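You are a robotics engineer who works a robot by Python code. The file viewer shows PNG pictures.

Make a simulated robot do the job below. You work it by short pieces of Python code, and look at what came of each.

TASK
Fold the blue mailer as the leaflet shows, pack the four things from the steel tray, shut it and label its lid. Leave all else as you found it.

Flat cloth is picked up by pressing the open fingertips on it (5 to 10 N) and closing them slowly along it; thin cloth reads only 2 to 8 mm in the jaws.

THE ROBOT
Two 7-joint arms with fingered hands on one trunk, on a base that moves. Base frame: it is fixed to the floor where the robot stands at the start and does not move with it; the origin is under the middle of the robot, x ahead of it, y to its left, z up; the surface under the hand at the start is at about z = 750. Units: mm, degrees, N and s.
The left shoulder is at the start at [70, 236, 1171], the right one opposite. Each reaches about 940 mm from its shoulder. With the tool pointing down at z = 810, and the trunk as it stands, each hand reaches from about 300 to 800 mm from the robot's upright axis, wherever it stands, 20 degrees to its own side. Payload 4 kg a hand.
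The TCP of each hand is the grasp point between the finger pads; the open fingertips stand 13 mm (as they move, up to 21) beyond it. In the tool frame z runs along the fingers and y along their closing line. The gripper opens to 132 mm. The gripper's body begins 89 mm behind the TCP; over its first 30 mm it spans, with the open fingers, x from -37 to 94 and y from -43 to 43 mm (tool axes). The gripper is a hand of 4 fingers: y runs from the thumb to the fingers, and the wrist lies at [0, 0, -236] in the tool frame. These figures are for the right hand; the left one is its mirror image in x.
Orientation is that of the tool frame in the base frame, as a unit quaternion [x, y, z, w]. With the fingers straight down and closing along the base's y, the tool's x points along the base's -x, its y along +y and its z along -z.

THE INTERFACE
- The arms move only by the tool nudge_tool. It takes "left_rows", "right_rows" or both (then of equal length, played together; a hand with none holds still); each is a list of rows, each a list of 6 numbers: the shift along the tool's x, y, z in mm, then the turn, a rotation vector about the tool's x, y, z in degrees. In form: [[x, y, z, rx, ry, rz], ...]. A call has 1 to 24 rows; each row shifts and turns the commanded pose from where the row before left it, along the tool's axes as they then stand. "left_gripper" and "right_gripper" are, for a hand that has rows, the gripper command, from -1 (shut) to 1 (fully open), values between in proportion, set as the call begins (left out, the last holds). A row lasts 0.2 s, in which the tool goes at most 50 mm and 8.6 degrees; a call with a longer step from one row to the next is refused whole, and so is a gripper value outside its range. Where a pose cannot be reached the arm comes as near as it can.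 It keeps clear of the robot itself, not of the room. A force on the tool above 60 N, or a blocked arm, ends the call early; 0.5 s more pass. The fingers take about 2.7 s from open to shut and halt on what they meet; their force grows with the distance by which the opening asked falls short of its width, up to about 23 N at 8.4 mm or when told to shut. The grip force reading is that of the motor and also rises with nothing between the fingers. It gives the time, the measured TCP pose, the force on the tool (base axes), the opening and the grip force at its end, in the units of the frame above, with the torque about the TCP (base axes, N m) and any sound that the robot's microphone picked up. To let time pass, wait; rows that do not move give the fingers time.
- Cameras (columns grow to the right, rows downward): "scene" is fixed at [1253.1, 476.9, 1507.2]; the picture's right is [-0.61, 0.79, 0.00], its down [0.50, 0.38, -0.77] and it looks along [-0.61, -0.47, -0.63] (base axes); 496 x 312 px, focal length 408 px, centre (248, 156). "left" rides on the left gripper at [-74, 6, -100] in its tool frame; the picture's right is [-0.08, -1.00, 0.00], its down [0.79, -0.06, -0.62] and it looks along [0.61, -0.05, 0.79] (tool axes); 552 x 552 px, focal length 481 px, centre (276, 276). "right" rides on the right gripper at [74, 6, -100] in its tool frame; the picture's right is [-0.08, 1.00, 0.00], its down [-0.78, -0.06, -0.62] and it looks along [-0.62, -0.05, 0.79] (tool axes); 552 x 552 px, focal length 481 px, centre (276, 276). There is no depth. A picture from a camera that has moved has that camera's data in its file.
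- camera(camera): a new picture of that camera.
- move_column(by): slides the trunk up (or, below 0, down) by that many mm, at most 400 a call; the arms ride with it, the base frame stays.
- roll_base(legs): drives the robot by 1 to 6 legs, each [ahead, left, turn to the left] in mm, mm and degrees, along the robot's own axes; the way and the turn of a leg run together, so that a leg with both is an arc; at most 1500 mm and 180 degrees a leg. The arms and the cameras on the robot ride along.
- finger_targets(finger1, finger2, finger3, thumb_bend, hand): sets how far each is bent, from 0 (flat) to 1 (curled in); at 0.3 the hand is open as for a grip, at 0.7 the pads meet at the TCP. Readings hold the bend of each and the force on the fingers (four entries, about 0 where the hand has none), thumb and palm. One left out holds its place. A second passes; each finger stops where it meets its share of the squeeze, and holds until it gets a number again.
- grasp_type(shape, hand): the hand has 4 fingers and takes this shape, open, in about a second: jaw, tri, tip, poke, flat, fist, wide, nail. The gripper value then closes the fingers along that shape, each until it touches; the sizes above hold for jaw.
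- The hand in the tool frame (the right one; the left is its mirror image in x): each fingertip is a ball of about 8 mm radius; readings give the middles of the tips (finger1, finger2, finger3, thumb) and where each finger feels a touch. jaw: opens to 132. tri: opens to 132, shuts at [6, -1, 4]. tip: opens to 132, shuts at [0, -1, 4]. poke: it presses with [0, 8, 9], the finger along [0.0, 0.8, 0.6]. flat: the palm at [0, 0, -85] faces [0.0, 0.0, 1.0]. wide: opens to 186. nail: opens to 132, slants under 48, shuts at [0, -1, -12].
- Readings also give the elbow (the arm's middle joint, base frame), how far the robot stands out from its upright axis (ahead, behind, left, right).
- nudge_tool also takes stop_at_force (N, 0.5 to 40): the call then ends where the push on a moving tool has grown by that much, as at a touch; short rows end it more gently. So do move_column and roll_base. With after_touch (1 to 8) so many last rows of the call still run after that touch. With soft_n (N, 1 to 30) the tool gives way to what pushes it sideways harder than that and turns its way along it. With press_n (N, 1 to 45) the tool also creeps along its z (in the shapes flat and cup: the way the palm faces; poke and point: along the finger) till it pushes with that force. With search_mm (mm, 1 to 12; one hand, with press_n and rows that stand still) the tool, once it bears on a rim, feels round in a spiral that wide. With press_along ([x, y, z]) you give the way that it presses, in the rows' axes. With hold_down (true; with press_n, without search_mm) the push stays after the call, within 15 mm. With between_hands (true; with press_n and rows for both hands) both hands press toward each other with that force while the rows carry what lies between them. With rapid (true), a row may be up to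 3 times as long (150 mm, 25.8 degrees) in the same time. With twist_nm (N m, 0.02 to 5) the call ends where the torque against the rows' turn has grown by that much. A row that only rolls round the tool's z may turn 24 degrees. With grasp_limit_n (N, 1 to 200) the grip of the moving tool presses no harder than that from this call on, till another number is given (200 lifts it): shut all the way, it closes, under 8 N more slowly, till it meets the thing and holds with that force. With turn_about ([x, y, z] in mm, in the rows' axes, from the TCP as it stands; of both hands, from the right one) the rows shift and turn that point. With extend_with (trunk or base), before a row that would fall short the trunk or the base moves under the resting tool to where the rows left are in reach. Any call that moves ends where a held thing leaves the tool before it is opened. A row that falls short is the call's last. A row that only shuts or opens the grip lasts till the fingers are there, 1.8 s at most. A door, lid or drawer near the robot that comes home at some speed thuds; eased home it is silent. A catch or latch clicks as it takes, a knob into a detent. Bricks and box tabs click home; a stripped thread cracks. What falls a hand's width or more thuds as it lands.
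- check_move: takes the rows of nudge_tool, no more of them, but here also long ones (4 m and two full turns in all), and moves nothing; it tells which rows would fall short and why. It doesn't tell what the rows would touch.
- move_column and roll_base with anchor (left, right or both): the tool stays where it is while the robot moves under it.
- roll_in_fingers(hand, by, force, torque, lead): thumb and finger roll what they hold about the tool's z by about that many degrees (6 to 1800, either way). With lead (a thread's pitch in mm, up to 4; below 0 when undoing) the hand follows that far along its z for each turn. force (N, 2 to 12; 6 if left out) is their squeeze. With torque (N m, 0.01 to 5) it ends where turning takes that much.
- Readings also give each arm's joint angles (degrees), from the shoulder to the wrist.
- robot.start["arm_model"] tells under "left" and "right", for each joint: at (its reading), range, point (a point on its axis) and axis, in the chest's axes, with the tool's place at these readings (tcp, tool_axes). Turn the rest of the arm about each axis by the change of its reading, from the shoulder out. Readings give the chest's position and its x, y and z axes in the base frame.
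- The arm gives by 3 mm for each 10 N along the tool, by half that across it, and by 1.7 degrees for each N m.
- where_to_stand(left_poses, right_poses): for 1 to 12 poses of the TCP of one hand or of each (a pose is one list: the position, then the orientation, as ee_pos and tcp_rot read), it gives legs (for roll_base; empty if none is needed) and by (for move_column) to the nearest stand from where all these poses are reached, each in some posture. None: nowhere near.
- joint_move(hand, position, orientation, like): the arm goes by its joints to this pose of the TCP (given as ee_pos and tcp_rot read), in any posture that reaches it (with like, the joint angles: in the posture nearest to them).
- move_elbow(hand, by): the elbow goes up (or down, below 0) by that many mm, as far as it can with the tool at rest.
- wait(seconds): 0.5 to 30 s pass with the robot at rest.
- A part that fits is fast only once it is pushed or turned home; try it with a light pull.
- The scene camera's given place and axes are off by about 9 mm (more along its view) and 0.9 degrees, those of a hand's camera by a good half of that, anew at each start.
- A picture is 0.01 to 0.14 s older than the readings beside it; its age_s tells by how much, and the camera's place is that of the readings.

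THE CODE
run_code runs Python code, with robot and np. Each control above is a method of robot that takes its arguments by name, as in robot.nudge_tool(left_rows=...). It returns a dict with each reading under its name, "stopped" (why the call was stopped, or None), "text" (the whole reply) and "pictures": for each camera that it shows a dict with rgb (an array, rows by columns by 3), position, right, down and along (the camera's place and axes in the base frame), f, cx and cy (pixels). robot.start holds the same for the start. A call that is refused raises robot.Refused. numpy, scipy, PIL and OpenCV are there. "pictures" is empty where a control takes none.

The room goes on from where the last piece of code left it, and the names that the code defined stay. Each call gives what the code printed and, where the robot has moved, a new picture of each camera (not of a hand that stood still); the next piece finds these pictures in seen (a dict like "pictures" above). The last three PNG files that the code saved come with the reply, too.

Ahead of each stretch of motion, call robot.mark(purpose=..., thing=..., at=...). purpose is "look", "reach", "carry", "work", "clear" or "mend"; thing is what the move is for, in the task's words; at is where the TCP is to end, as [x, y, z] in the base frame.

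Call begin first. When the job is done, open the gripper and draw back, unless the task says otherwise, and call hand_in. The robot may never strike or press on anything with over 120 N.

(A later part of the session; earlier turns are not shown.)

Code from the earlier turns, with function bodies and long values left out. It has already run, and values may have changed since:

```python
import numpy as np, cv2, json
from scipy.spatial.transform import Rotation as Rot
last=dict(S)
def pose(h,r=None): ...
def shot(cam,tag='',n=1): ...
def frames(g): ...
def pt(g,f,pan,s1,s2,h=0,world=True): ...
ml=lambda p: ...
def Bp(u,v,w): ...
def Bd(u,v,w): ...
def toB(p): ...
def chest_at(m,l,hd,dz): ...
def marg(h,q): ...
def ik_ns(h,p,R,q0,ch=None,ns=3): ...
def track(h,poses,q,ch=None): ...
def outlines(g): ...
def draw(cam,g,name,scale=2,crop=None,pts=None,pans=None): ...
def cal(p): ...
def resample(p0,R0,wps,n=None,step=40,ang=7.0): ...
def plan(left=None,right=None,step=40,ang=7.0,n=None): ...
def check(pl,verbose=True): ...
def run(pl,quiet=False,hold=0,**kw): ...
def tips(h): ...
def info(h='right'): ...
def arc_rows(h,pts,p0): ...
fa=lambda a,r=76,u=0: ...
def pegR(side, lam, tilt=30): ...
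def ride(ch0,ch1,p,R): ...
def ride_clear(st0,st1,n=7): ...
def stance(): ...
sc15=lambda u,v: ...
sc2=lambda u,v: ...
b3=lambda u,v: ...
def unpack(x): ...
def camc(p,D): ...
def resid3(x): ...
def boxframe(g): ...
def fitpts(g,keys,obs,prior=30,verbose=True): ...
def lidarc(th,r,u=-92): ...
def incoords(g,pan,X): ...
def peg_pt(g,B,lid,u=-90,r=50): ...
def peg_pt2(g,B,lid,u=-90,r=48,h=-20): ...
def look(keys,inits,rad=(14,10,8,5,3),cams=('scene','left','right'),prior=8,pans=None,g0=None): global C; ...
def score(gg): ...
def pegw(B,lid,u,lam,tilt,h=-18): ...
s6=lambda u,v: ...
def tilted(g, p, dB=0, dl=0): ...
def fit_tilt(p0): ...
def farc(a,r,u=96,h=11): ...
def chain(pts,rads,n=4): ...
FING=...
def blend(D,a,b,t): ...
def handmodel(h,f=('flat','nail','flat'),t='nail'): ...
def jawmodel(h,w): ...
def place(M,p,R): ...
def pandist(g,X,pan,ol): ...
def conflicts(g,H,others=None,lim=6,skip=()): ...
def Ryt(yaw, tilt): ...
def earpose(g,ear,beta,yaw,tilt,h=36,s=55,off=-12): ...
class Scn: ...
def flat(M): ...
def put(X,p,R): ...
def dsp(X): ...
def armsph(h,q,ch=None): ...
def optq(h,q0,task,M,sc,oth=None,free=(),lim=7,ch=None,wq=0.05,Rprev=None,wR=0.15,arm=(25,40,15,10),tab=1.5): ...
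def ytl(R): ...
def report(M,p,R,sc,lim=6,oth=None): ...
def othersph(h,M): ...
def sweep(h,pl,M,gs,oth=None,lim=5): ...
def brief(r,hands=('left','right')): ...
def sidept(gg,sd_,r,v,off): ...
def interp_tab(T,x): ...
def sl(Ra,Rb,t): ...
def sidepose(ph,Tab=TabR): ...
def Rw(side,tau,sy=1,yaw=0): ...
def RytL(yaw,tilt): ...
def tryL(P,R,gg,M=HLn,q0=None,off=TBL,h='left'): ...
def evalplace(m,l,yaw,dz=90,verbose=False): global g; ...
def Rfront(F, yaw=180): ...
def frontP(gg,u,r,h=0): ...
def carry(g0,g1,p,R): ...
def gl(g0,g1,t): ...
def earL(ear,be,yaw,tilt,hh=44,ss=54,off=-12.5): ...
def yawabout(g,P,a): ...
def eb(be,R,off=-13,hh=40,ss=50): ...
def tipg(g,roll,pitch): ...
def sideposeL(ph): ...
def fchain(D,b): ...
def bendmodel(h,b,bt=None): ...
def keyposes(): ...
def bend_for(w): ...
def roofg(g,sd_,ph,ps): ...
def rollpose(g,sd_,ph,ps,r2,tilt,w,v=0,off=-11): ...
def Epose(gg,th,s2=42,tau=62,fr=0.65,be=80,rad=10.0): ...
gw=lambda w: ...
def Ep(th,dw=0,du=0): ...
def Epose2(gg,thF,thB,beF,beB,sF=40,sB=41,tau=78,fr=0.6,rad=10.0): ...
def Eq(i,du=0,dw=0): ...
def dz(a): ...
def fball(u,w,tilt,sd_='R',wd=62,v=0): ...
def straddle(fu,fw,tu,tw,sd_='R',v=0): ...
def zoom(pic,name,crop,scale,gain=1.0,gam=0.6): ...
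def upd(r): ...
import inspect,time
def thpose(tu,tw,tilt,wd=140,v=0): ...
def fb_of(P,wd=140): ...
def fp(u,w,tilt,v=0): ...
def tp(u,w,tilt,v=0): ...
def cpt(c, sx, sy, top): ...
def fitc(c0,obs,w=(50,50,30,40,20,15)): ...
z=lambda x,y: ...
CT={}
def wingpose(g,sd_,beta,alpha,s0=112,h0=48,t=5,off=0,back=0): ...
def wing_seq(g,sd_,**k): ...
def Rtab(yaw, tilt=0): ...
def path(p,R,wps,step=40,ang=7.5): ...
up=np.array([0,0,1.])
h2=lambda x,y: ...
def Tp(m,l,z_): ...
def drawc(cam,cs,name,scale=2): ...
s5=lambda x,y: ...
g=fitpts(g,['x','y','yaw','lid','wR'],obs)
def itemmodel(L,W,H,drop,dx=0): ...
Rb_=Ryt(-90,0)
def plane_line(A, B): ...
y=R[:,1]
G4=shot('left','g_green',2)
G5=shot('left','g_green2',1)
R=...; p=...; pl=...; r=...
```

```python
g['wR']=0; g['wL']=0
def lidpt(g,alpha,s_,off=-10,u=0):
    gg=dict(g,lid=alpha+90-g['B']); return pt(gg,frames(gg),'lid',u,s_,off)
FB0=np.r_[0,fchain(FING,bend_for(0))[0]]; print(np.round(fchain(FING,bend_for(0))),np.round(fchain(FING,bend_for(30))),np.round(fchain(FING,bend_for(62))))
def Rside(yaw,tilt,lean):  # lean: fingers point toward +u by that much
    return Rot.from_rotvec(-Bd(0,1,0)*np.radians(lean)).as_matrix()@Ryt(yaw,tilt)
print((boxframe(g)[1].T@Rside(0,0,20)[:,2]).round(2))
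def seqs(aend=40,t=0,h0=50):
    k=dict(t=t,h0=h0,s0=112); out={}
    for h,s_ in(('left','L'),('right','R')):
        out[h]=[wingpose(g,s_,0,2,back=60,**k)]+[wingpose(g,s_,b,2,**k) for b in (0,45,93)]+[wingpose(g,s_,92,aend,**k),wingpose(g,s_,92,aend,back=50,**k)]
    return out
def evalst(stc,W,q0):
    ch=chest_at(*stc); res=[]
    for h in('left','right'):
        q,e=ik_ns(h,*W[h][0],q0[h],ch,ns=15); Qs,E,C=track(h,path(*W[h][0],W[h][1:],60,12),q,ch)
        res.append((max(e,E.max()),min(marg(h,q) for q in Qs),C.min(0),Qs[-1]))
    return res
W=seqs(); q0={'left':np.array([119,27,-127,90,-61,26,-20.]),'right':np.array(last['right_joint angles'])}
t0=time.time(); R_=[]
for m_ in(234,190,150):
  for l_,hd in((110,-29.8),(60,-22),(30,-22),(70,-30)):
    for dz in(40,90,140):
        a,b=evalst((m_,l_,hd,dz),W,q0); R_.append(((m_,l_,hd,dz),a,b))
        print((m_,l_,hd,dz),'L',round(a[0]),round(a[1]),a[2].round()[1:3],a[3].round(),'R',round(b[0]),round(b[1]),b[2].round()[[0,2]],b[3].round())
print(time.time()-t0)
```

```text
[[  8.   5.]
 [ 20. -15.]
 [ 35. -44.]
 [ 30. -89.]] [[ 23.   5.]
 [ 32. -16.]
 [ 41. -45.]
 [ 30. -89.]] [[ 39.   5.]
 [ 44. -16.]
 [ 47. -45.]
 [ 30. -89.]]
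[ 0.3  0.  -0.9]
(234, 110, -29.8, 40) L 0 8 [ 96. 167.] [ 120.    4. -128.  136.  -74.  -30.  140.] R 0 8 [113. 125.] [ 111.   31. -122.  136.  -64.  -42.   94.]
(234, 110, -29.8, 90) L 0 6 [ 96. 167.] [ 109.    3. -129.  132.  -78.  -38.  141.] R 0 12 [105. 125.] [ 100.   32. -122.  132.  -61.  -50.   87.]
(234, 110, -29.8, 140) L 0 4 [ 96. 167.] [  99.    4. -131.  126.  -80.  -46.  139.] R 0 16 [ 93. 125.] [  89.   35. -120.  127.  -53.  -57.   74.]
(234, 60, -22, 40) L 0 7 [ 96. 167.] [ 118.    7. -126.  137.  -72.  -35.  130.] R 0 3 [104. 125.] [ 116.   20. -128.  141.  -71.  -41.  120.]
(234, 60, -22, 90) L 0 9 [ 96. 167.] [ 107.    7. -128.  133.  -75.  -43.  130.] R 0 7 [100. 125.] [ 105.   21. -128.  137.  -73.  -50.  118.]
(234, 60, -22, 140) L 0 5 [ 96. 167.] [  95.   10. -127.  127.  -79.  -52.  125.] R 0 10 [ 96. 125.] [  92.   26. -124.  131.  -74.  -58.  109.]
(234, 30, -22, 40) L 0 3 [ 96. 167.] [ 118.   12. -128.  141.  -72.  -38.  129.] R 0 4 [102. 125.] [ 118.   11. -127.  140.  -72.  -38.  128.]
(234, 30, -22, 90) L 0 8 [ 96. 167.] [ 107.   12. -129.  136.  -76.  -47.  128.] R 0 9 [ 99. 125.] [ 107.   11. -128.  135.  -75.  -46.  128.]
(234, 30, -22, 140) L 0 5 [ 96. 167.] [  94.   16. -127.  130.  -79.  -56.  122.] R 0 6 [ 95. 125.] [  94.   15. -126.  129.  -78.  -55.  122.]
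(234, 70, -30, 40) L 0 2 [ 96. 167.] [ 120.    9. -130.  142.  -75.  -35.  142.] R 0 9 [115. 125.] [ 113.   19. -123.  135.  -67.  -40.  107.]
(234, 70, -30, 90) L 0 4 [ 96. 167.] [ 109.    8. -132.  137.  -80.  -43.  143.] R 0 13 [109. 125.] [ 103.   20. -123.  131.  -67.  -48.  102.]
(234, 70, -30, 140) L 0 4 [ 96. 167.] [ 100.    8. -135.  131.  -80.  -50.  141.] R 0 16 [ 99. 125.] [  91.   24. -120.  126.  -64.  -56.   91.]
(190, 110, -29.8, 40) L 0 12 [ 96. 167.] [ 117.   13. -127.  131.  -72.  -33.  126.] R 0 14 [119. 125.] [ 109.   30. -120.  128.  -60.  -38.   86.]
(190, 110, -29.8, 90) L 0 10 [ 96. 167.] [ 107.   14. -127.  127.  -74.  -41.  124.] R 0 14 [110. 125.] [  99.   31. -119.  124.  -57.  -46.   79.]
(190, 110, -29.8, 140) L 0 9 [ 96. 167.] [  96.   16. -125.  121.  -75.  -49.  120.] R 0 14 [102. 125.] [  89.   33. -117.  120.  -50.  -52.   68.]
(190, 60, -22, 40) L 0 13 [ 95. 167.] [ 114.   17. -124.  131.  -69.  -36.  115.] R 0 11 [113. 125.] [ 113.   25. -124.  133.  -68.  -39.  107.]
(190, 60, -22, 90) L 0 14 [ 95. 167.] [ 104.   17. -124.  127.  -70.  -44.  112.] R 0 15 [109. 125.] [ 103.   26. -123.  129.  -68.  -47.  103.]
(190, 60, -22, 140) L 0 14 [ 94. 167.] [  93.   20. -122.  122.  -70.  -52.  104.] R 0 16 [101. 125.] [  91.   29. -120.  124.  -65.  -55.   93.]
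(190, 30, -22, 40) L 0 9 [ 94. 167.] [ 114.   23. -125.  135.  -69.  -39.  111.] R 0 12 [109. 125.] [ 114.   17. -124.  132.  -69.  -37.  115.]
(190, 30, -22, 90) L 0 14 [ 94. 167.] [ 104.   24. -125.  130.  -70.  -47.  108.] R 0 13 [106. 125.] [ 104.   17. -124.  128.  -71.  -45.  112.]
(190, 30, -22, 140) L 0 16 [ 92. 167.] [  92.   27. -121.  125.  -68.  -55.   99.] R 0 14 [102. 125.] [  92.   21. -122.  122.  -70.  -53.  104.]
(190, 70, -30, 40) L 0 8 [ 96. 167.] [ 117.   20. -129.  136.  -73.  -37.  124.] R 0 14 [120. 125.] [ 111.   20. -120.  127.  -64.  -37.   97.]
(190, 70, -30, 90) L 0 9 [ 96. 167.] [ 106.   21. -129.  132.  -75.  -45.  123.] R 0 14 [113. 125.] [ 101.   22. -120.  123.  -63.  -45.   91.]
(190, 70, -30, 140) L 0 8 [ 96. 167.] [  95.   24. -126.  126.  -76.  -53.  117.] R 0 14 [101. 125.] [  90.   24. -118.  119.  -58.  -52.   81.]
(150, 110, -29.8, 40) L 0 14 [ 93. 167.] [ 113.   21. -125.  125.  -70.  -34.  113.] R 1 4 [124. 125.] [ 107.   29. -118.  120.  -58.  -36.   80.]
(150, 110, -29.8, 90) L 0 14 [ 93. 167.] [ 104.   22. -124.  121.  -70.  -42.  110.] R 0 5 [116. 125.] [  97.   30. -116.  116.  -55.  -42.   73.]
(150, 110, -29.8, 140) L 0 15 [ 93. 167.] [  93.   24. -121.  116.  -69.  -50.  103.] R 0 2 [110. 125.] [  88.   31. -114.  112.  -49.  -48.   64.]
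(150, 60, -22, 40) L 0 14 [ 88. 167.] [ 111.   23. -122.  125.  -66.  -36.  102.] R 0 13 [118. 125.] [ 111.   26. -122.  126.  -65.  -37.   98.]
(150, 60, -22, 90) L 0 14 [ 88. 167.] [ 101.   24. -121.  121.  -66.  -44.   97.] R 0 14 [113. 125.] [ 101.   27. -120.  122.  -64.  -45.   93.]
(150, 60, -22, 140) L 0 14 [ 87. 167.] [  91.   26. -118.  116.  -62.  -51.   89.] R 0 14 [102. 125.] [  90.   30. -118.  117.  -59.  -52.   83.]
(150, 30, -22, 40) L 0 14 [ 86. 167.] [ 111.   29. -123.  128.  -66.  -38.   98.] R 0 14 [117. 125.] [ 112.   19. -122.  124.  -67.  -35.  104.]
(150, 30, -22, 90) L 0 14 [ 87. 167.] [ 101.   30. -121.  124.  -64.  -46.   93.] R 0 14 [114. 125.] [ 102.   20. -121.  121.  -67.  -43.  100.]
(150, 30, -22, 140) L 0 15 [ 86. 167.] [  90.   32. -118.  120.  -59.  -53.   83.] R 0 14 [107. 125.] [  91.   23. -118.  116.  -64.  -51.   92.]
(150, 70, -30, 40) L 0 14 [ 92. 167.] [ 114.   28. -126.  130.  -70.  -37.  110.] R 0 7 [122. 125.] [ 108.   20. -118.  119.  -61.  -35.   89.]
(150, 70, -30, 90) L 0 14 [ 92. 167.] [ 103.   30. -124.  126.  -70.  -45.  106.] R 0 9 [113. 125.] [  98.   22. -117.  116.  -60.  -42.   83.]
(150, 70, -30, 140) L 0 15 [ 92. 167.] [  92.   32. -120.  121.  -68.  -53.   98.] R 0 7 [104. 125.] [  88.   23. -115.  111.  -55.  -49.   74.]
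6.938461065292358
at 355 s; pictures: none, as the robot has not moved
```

```python
WK=dict(s0=112,h0=44,t=4)
preL=wingpose(g,'L',0,2,back=62,**WK); preR=wingpose(g,'R',0,2,back=62,**WK)
print(toB(preL[0]).round(),toB(preR[0]).round())
p,R=pose('left')
A=[(p,R),(p+up*0.5,R)]+path(p+up,R,[(p+up*14,R,9),(p+up*70,R,32),(Bp(-80,-12,150),sl(R,preL[1],0.2),36),(Bp(-160,5,225),sl(R,preL[1],0.7),36),(Bp(-170,45,255),preL[1],26),(preL[0],preL[1],16)],44,8.0)
n=len(A)-6; B=[pose('right')]*(n-7)+resample(*pose('right'),[preR],7)
ML34=bendmodel('left',bend_for(40)); MR34=jawmodel('right',34)
pl={'left':A[6:],'right':B}
sweep('left',{'left':A},ML34,g,None,8); print('R'); sweep('right',pl,MR34,g,None,8)
for b,a in[(0,2),(30,2),(60,2),(97,2),(97,15),(97,30),(96,40)]:
    gg=dict(g,lid=a+90-g['B'],wR=b,wL=b)
    print(b,a,report(jawmodel('right',2),*wingpose(g,'R',b,a,**WK),Scn(gg,[k for k in outlines(g) if k!='wR']),10),report(jawmodel('right',26),*wingpose(g,'R',90,a,**WK),Scn(gg,[k for k in outlines(g) if k!='wR']),6) if a==40 else '')
check({'left':A})
```

```text
[-164.   76.  250.] [164.  76. 250.]
R
0 2 {} 
30 2 {} 
60 2 {} 
97 2 {'f3/lid': 9, 'f3/tuck': 9, 'body/tuck': 3} 
97 15 {'f3/lid': 9, 'f3/tuck': 9, 'body/tuck': 3} 
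97 30 {'f3/lid': 9, 'f3/tuck': 9, 'body/tuck': 3} 
96 40 {'f3/lid': 9, 'f3/tuck': 9, 'body/tuck': 3} {'body/tuck': 5}
n 19 | every row is in reach
   left err 0.0 q [ 119.   27. -127.   92.  -62.   24.  -19.] clear wall/stand/disp/table [479. 152. 206.  81.]
at 355 s; pictures: scene
```

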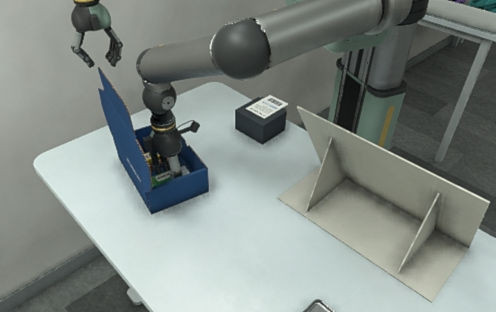

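```python
WK=dict(s0=112,h0=44,t=6)
preL=wingpose(g,'L',0,2,back=62,**WK); preR=wingpose(g,'R',0,2,back=62,**WK)
p,R=pose('left')
A=[(p,R),(p+up*0.5,R)]+path(p+up,R,[(p+up*14,R,9),(p+up*70,R,32),(Bp(-80,-12,150),sl(R,preL[1],0.2),36),(Bp(-160,5,225),sl(R,preL[1],0.7),36),(Bp(-170,45,255),preL[1],26),(preL[0],preL[1],16)],44,8.0)
n=len(A)-6; B=[pose('right')]*(n-7)+resample(*pose('right'),[preR],7)
robot.mark(purpose='clear',thing='green carton 5 SLIDES',at=(p+up*70).round().tolist())
r=run({'left':A[:6]},left_gripper=gw(44))
robot.mark(purpose='reach',thing='wings of the lid',at=preL[0].round().tolist())
if not r['stopped']: r=run({'left':A[6:],'right':B},left_gripper=gw(34))
Lc=shot('left','wg',3); Rc=shot('right','wg',3); Sc=shot('scene','wg',4)
draw(cal(Lc),g,'a.png',2); draw(cal(Rc),g,'b.png',2); draw(cal(Sc),g,'c.png',5,(70,30,270,230))
```

```text
t=358.0 stopped=None
 L B=[-56.6  -9.7 113.4] F=[-0.6  0.5  0.1] w=45.5 ff=[0.0, 0.0, 0.1, 0.0, 0.0, 0.1] q=[93, 17, -108, 92, -72, 2, 78]
  | left joints allow a turn about the tool's z of: [270.0, -100.0]
t=361.7 stopped=None
 L B=[-165.4   75.7  249.6] F=[ 0.1 -0.1  0.5] w=33.2 ff=[0.0, 0.0, 0.0, 0.0, 0.1, 0.1] q=[115, 31, -120, 92, -66, 21, -21]
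 R B=[166.4  76.  250.7] F=[-0.1 -0.4  0. ] w=34.8 ff=[0.0, 0.0, 0.0, 0.0, 0.0, 0.0] q=[112, 22, -120, 76, -67, 27, -43]
  | left joints allow a turn about the tool's z of: [160.0, -200.0]
  | right joints allow a turn about the tool's z of: [220.0, -140.0]
at 362 s; pictures: scene, right, left, a.png, b.png, c.png
```

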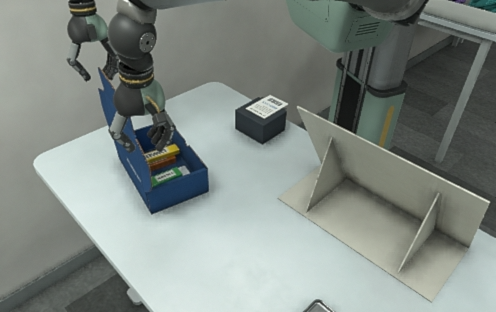

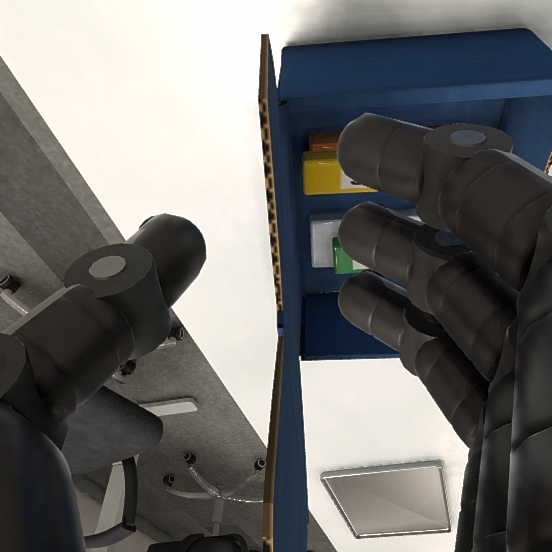

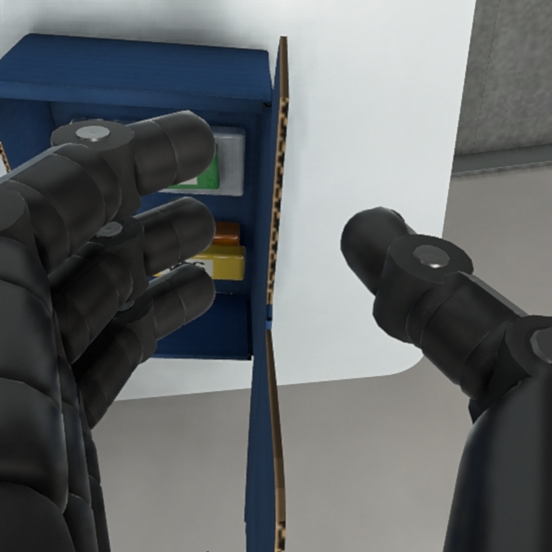

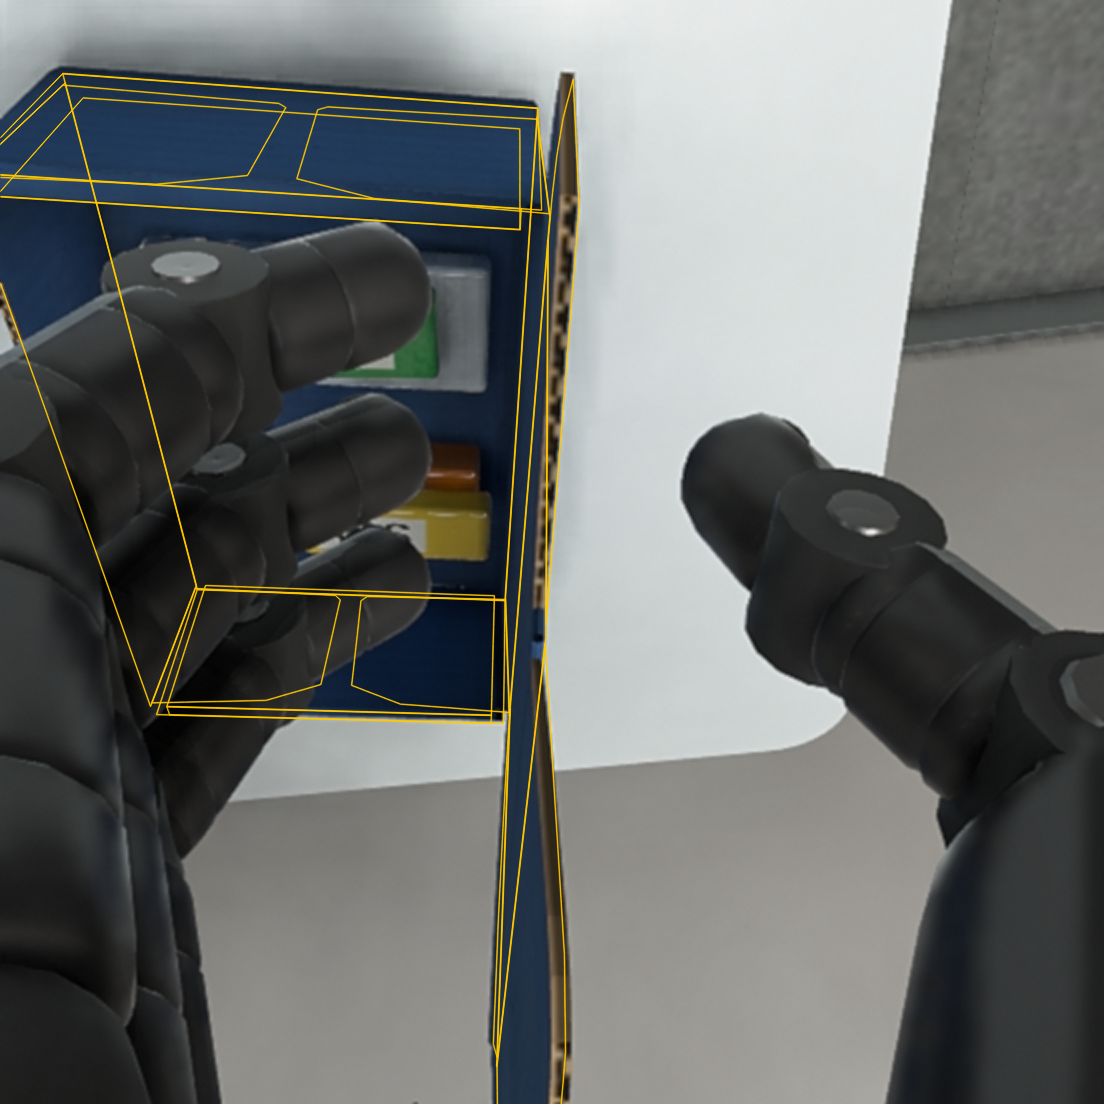

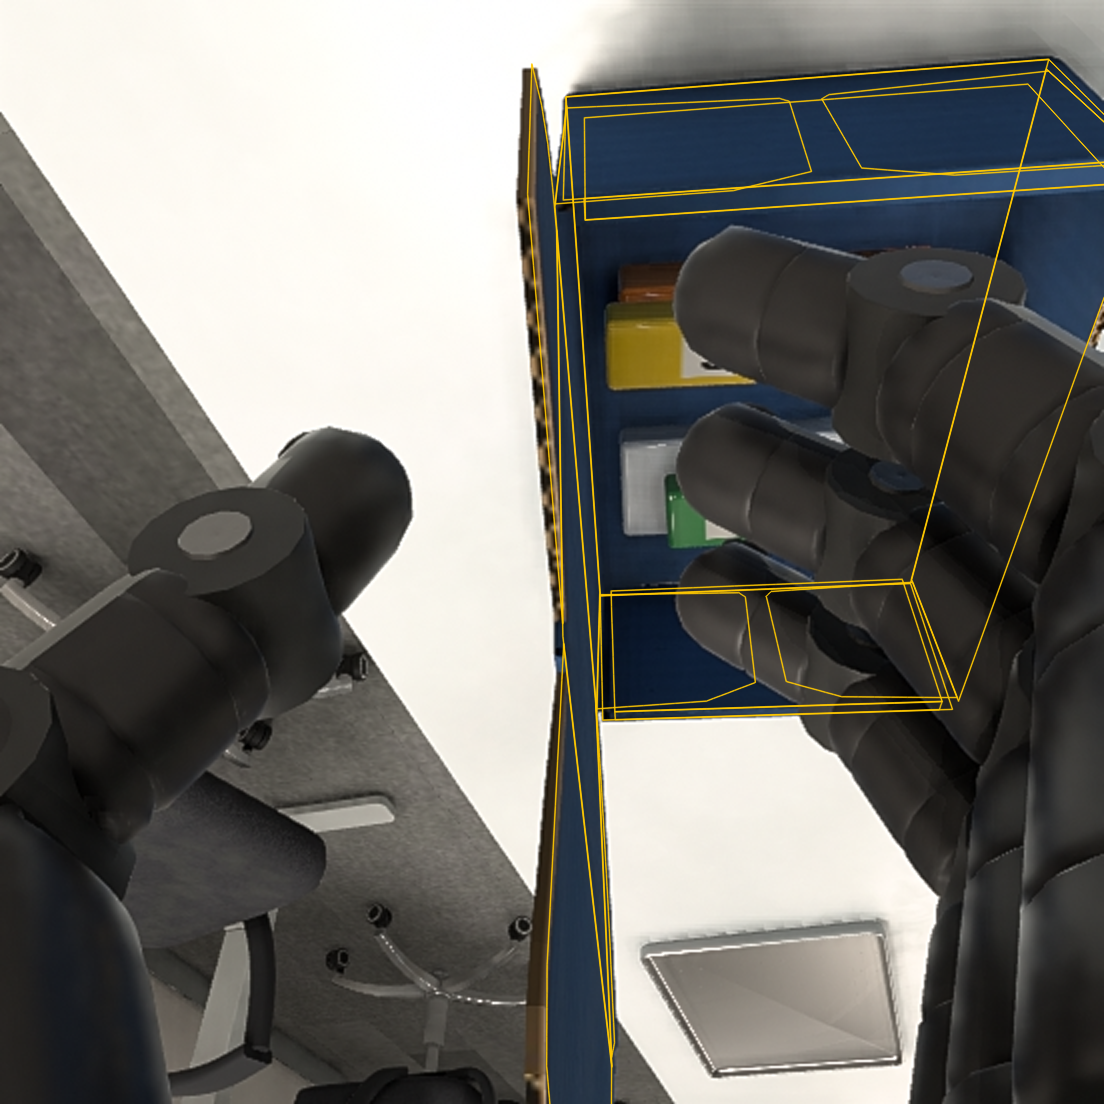

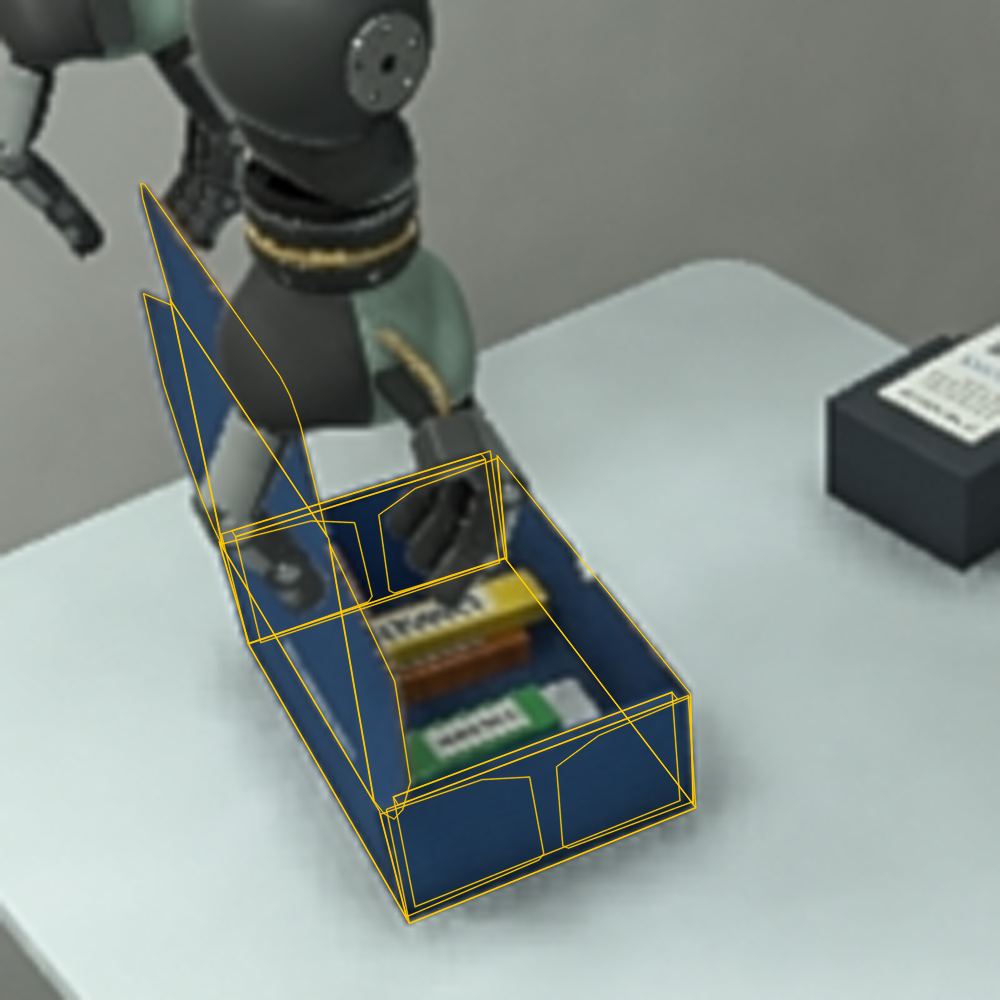

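```python
cL,cR=cal(Lc),cal(Rc)
obs=[(cL,'wL','w1','Lw',h2(567,73)),(cL,'wL','w2','Lw',h2(569,197)),(cL,'lid','-al','Ll',h2(539,646)),(cL,'L','b',0,h2(535,104)),(cL,'L','-b',0,h2(62,70)),(cL,'R','b','Hs',h2(502,716)),
 (cR,'wR','w1','Lw',h2(531,69)),(cR,'wR','w2','Lw',h2(524,199)),(cR,'lid','al','Ll',h2(560,655)),(cR,'R','b',0,h2(566,96)),(cR,'R','-b',0,h2(1051,59)),(cR,'L','b','Hs',h2(604,716))]
g=fitpts(g,['x','y','yaw','lid','wR','wL','B'],obs,prior=8)
a0=g['lid']+g['B']-90; print('alpha',a0)
gL=wingpose(g,'L',g['wL'],a0,**WK); gR=wingpose(g,'R',g['wR'],a0,**WK)
pl=plan(left=[gL],right=[gR],step=14)
sweep('left',pl,bendmodel('left',bend_for(33)),g,None,5); sweep('right',pl,MR34,g,None,5)
robot.mark(purpose='reach',thing='wings of the lid',at=gR[0].round().tolist())
r=run(pl)
if not r['stopped']:
    r=upd(robot.nudge_tool(left_rows=[[0.]*6]*4,right_rows=[[0.]*6]*4,left_gripper=-1,right_gripper=-1,grasp_limit_n=200)); brief(r)
    print(np.round([toB(t) for t in tips('left')],1).tolist(),np.round([toB(t) for t in tips('right')],1).tolist())
```

```text
{'x': (719.4, 0.6), 'y': (-195.1, 0.4), 'yaw': (-21.3, 0.2), 'lid': (3.2, 2.2), 'wR': (-0.0, 1.0), 'wL': (0.2, 1.0), 'B': (88.1, 1.6)} rms 1.03
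alpha 1.2718626868689
t=363.4 stopped=None
 L B=[-157.7   78.1  190.3] F=[-0.1  0.7  0. ] w=33.2 ff=[0.1, 0.1, 0.0, 0.0, 0.0, 0.0] q=[108, 30, -121, 90, -62, 16, -21]
 R B=[158.1  79.  189.3] F=[ 0.3 -0.2 -0.9] w=34.8 ff=[0.0, 0.0, 0.0, 0.0, 0.0, 0.0] q=[105, 20, -121, 73, -64, 24, -43]
  | left joints allow a turn about the tool's z of: [160.0, -200.0]
  | right joints allow a turn about the tool's z of: [220.0, -140.0]
t=366.7 stopped=None
 L B=[-157.9   78.7  188. ] F=[-0.5  0.4  0.3] w=0.0 ff=[7.8, 5.6, 7.5, 0.1, 20.8, 0.1] q=[108, 30, -121, 90, -62, 16, -21]
 R B=[156.6  79.8 190.3] F=[ 0.3 -0.5  0.8] w=0.0 ff=[6.5, 7.1, 8.2, 0.0, 21.2, 0.0] q=[105, 19, -121, 73, -64, 24, -43]
  | left_mean force: [0.26, 0.05, 0.08]
  | right_mean force: [-0.13, 0.16, 0.12]
  | left joints allow a turn about the tool's z of: [160.0, -200.0]
  | right joints allow a turn about the tool's z of: [220.0, -140.0]
[[-179.7, 73.0, 180.5], [-157.7, 73.1, 184.3], [-134.2, 72.9, 185.3], [-157.7, 86.9, 184.5]] [[179.0, 75.3, 181.9], [156.5, 74.8, 185.7], [132.3, 75.9, 188.4], [156.0, 89.8, 187.3]]
at 367 s; pictures: scene, right, left
```

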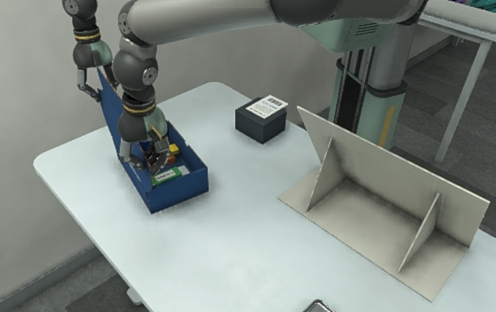

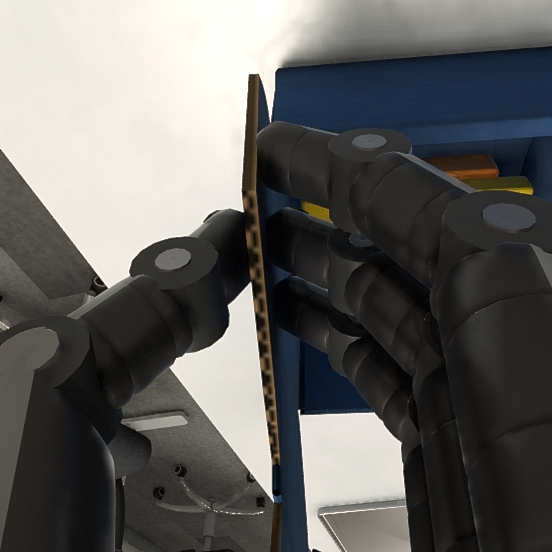

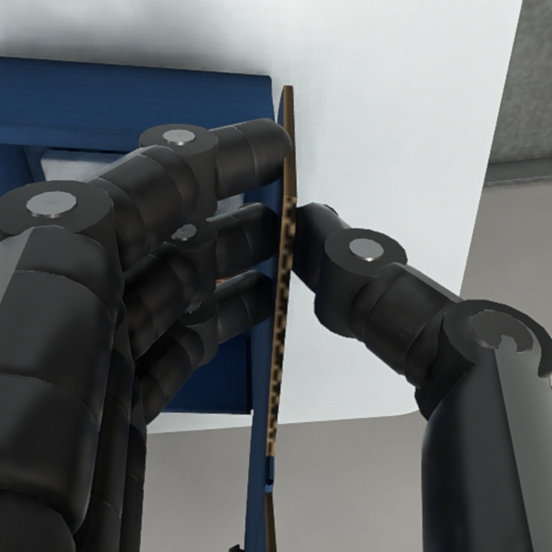

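```python
def wframe(g,sd_,beta,alpha):
    gg=dict(g,lid=alpha+90-g['B']); gg['w'+sd_]=beta; o,e1,e2,n=frames(gg)['w'+sd_]; O,Rb=boxframe(g)
    return O+Rb@o,Rb@np.stack([e1,e2,np.cross(e1,e2)],1)
REL={}
for h,s_ in(('left','L'),('right','R')):
    o,F=wframe(g,s_,0,0.4); p,R=pose(h); REL[h]=(F.T@(p-o),F.T@R); print(h,REL[h][0].round(1))
def wheld(h,beta,alpha,dw=0):
    o,F=wframe(g,'L' if h=='left' else 'R',beta,alpha); return (o+F@REL[h][0]+up*dw,F@REL[h][1])
def wplan(seq): return {h:[wheld(h,*a) for a in seq] for h in('left','right')}
pl=wplan([(b,0.2) for b in np.linspace(0,50,9)[1:]]); check(pl)
robot.mark(purpose='work',thing='wings of the lid',at=wheld('right',96,0.2)[0].round().tolist())
r=run(pl)
Lc=shot('left','w50',2); Rc=shot('right','w50',2); Sc=shot('scene','w50',3)
gg=dict(g,wL=50,wR=50,lid=0.2+90-g['B'])
draw(cal(Lc),gg,'a.png',2); draw(cal(Rc),gg,'b.png',2); draw(cal(Sc),gg,'c.png',5,(70,30,270,230))
```

```text
left [111.8  42.1   2.6]
right [114.1  40.9  -1.4]
n 8 | every row is in reach
   left err 0.0 q [ 108.   30. -118.   99.  -64.    8.   37.] clear wall/stand/disp/table [573. 201. 367. 239.]
   right err 0.0 q [ 105.   24. -117.   86.  -65.   13.   14.] clear wall/stand/disp/table [143. 434. 323. 241.]
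t=368.7 stopped=None
 L B=[-141.2   47.7  187.1] F=[-0.2 -1.6 -0.4] w=0.0 ff=[6.5, 5.8, 10.4, 0.1, 22.7, 0.2] q=[105, 31, -112, 99, -69, 5, 36]
 R B=[145.   48.8 188.3] F=[-0.2  0.8  2.7] w=0.0 ff=[5.6, 7.6, 9.8, 0.1, 22.4, 0.0] q=[102, 26, -111, 86, -69, 10, 12]
  | left joints allow a turn about the tool's z of: [220.0, -140.0]
  | right joints allow a turn about the tool's z of: [160.0, -200.0]
at 369 s; pictures: scene, right, left, a.png, b.png, c.png
```

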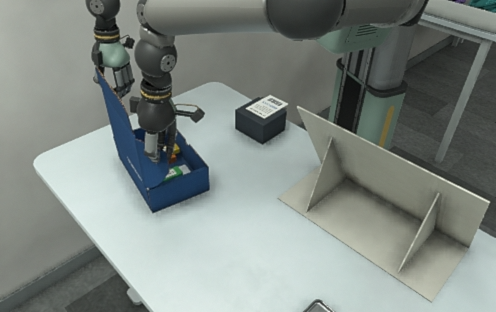

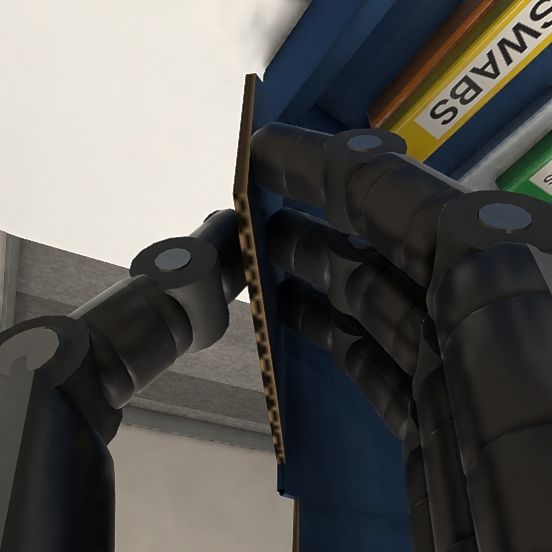

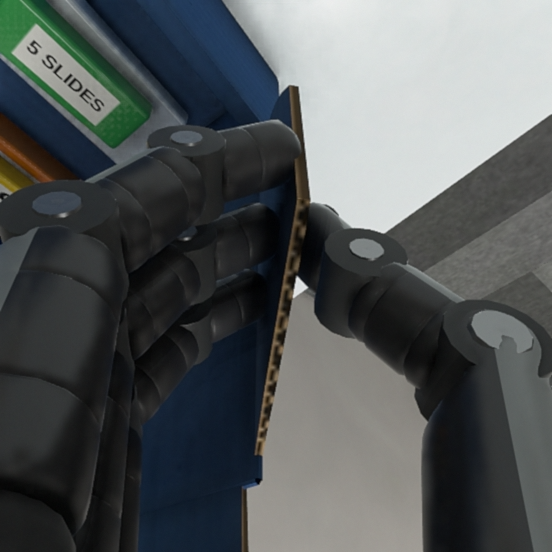

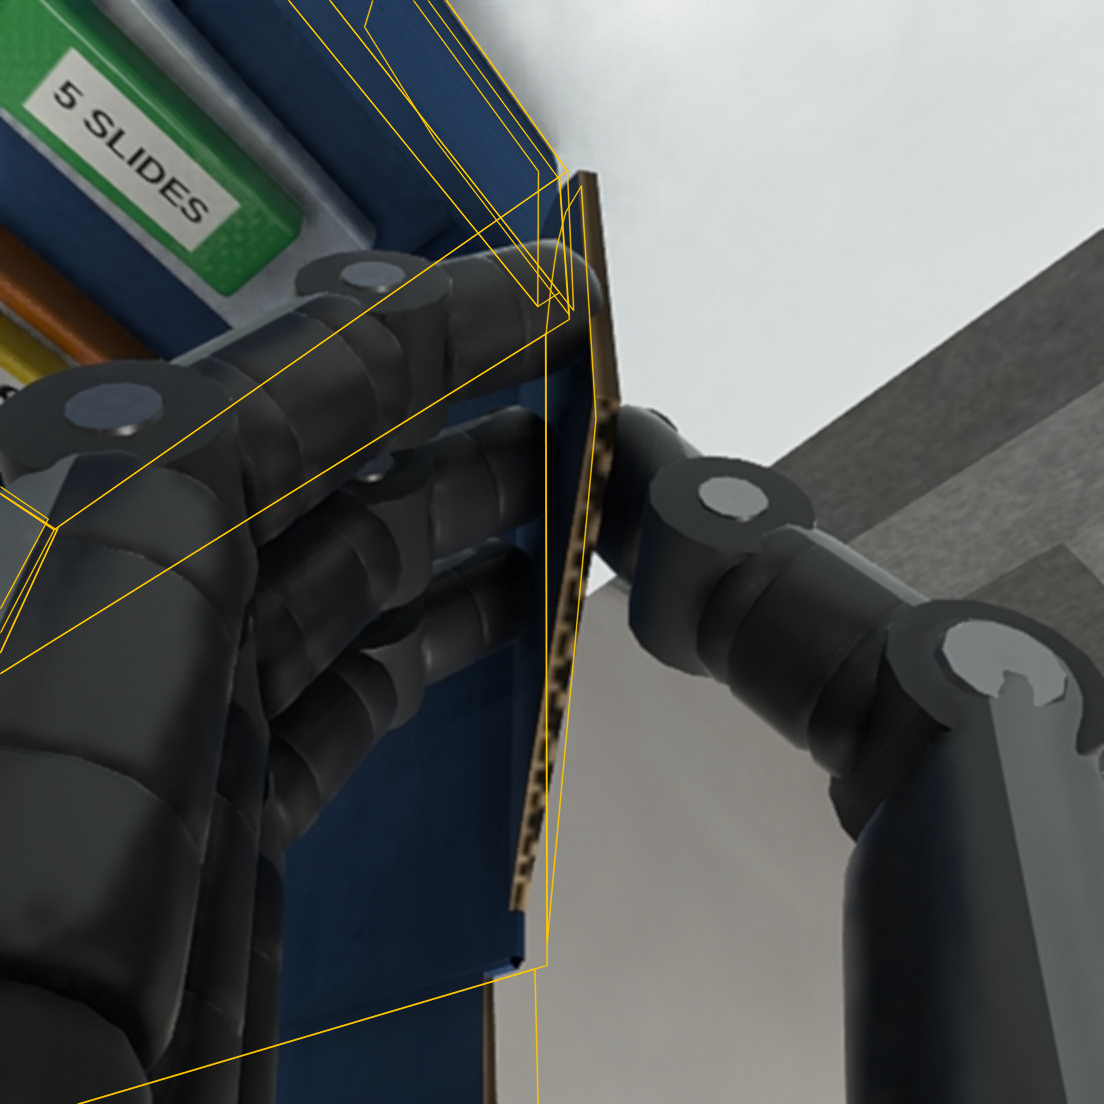

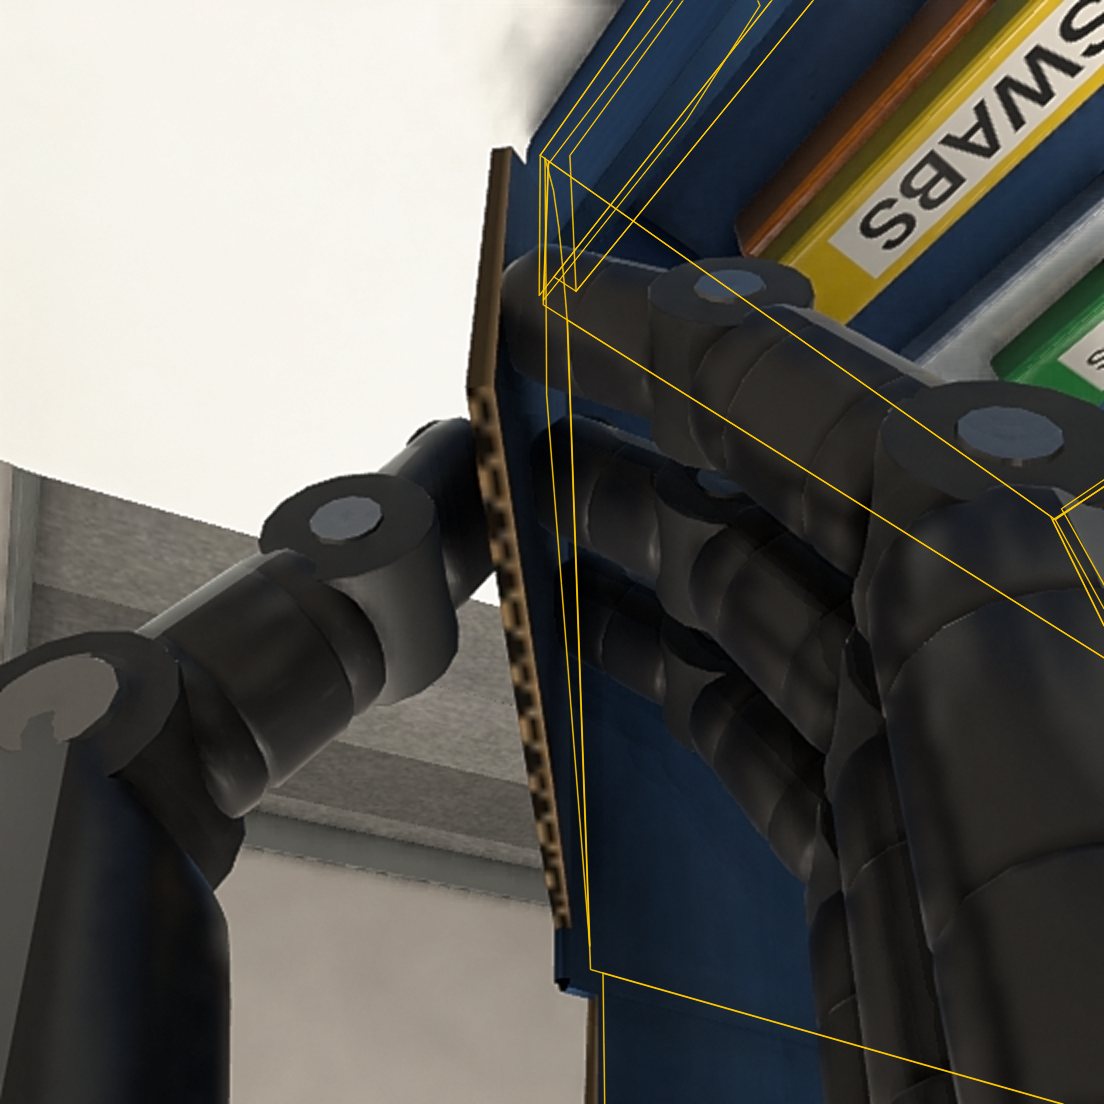

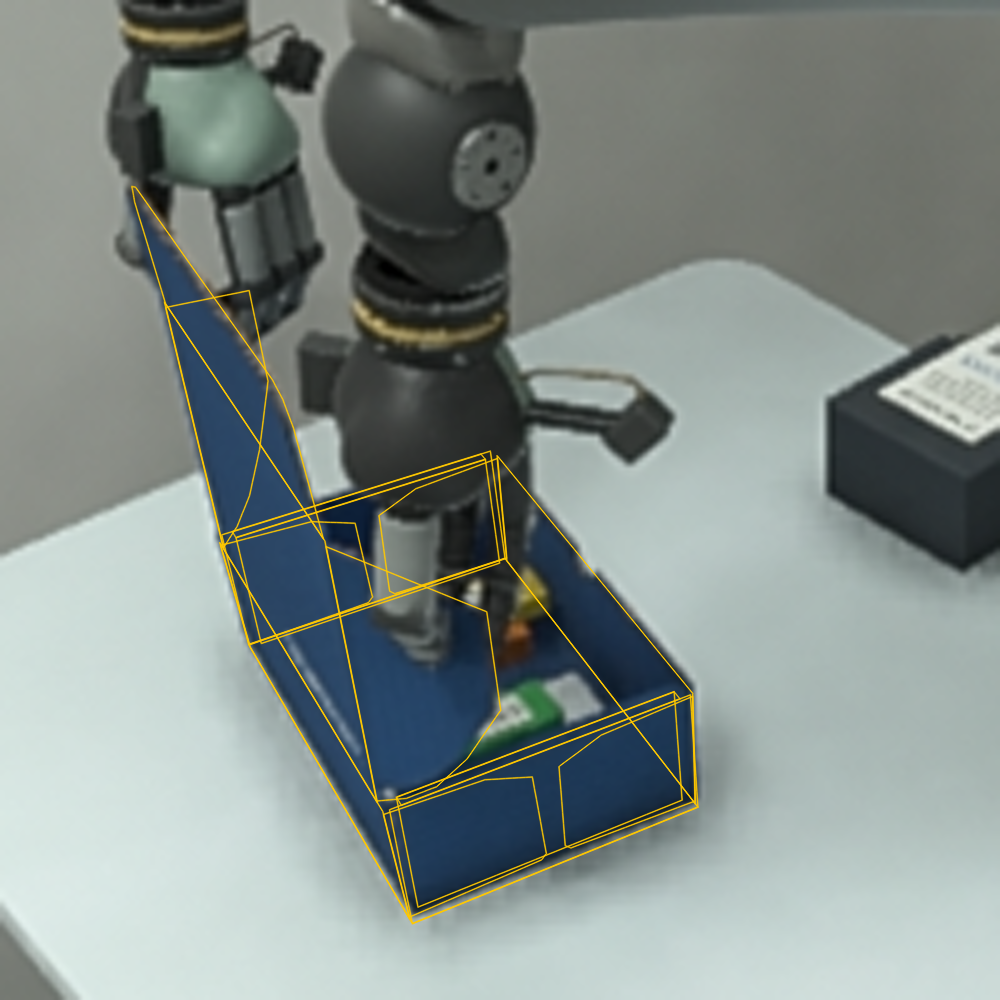

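```python
pl=wplan([(b,0.2) for b in np.linspace(50,97,8)[1:]]); check(pl)
r=run(pl)
print(np.round([toB(t) for t in tips('left')],1).tolist(),np.round([toB(t) for t in tips('right')],1).tolist())
Lc=shot('left','w97',2); Rc=shot('right','w97',2); Sc=shot('scene','w97',3)
gg=dict(g,wL=97,wR=97,lid=0.2+90-g['B'])
draw(cal(Lc),gg,'a.png',2); draw(cal(Rc),gg,'b.png',2); draw(cal(Sc),gg,'c.png',5,(70,30,270,230))
```

```text
n 7 | every row is in reach
   left err 0.0 q [ 109.   20. -119.   96.  -67.    8.   90.] clear wall/stand/disp/table [534. 197. 315. 239.]
   right err 0.0 q [ 106.   18. -117.   87.  -67.   10.   68.] clear wall/stand/disp/table [140. 364. 289. 241.]
t=370.7 stopped=None
 L B=[-107.4   39.9  189.2] F=[-0.6  1.3 -0.5] w=0.0 ff=[6.8, 5.0, 9.8, 0.0, 21.6, 0.0] q=[106, 22, -114, 96, -71, 6, 89]
 R B=[109.1  42.5 190.2] F=[-0.1 -0.6 -1.7] w=0.0 ff=[5.6, 7.4, 9.0, 0.1, 21.9, 0.0] q=[104, 18, -114, 87, -70, 8, 67]
  | left joints allow a turn about the tool's z of: [270.0, -80.0]
  | right joints allow a turn about the tool's z of: [110.0, -250.0]
[[-101.5, 17.9, 182.8], [-101.9, 40.8, 185.5], [-103.5, 64.1, 186.4], [-115.5, 39.0, 185.6]] [[103.4, 19.8, 182.9], [104.8, 43.6, 185.2], [106.3, 66.7, 186.7], [120.2, 41.4, 187.2]]
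at 371 s; pictures: scene, right, left, a.png, b.png, c.png
```

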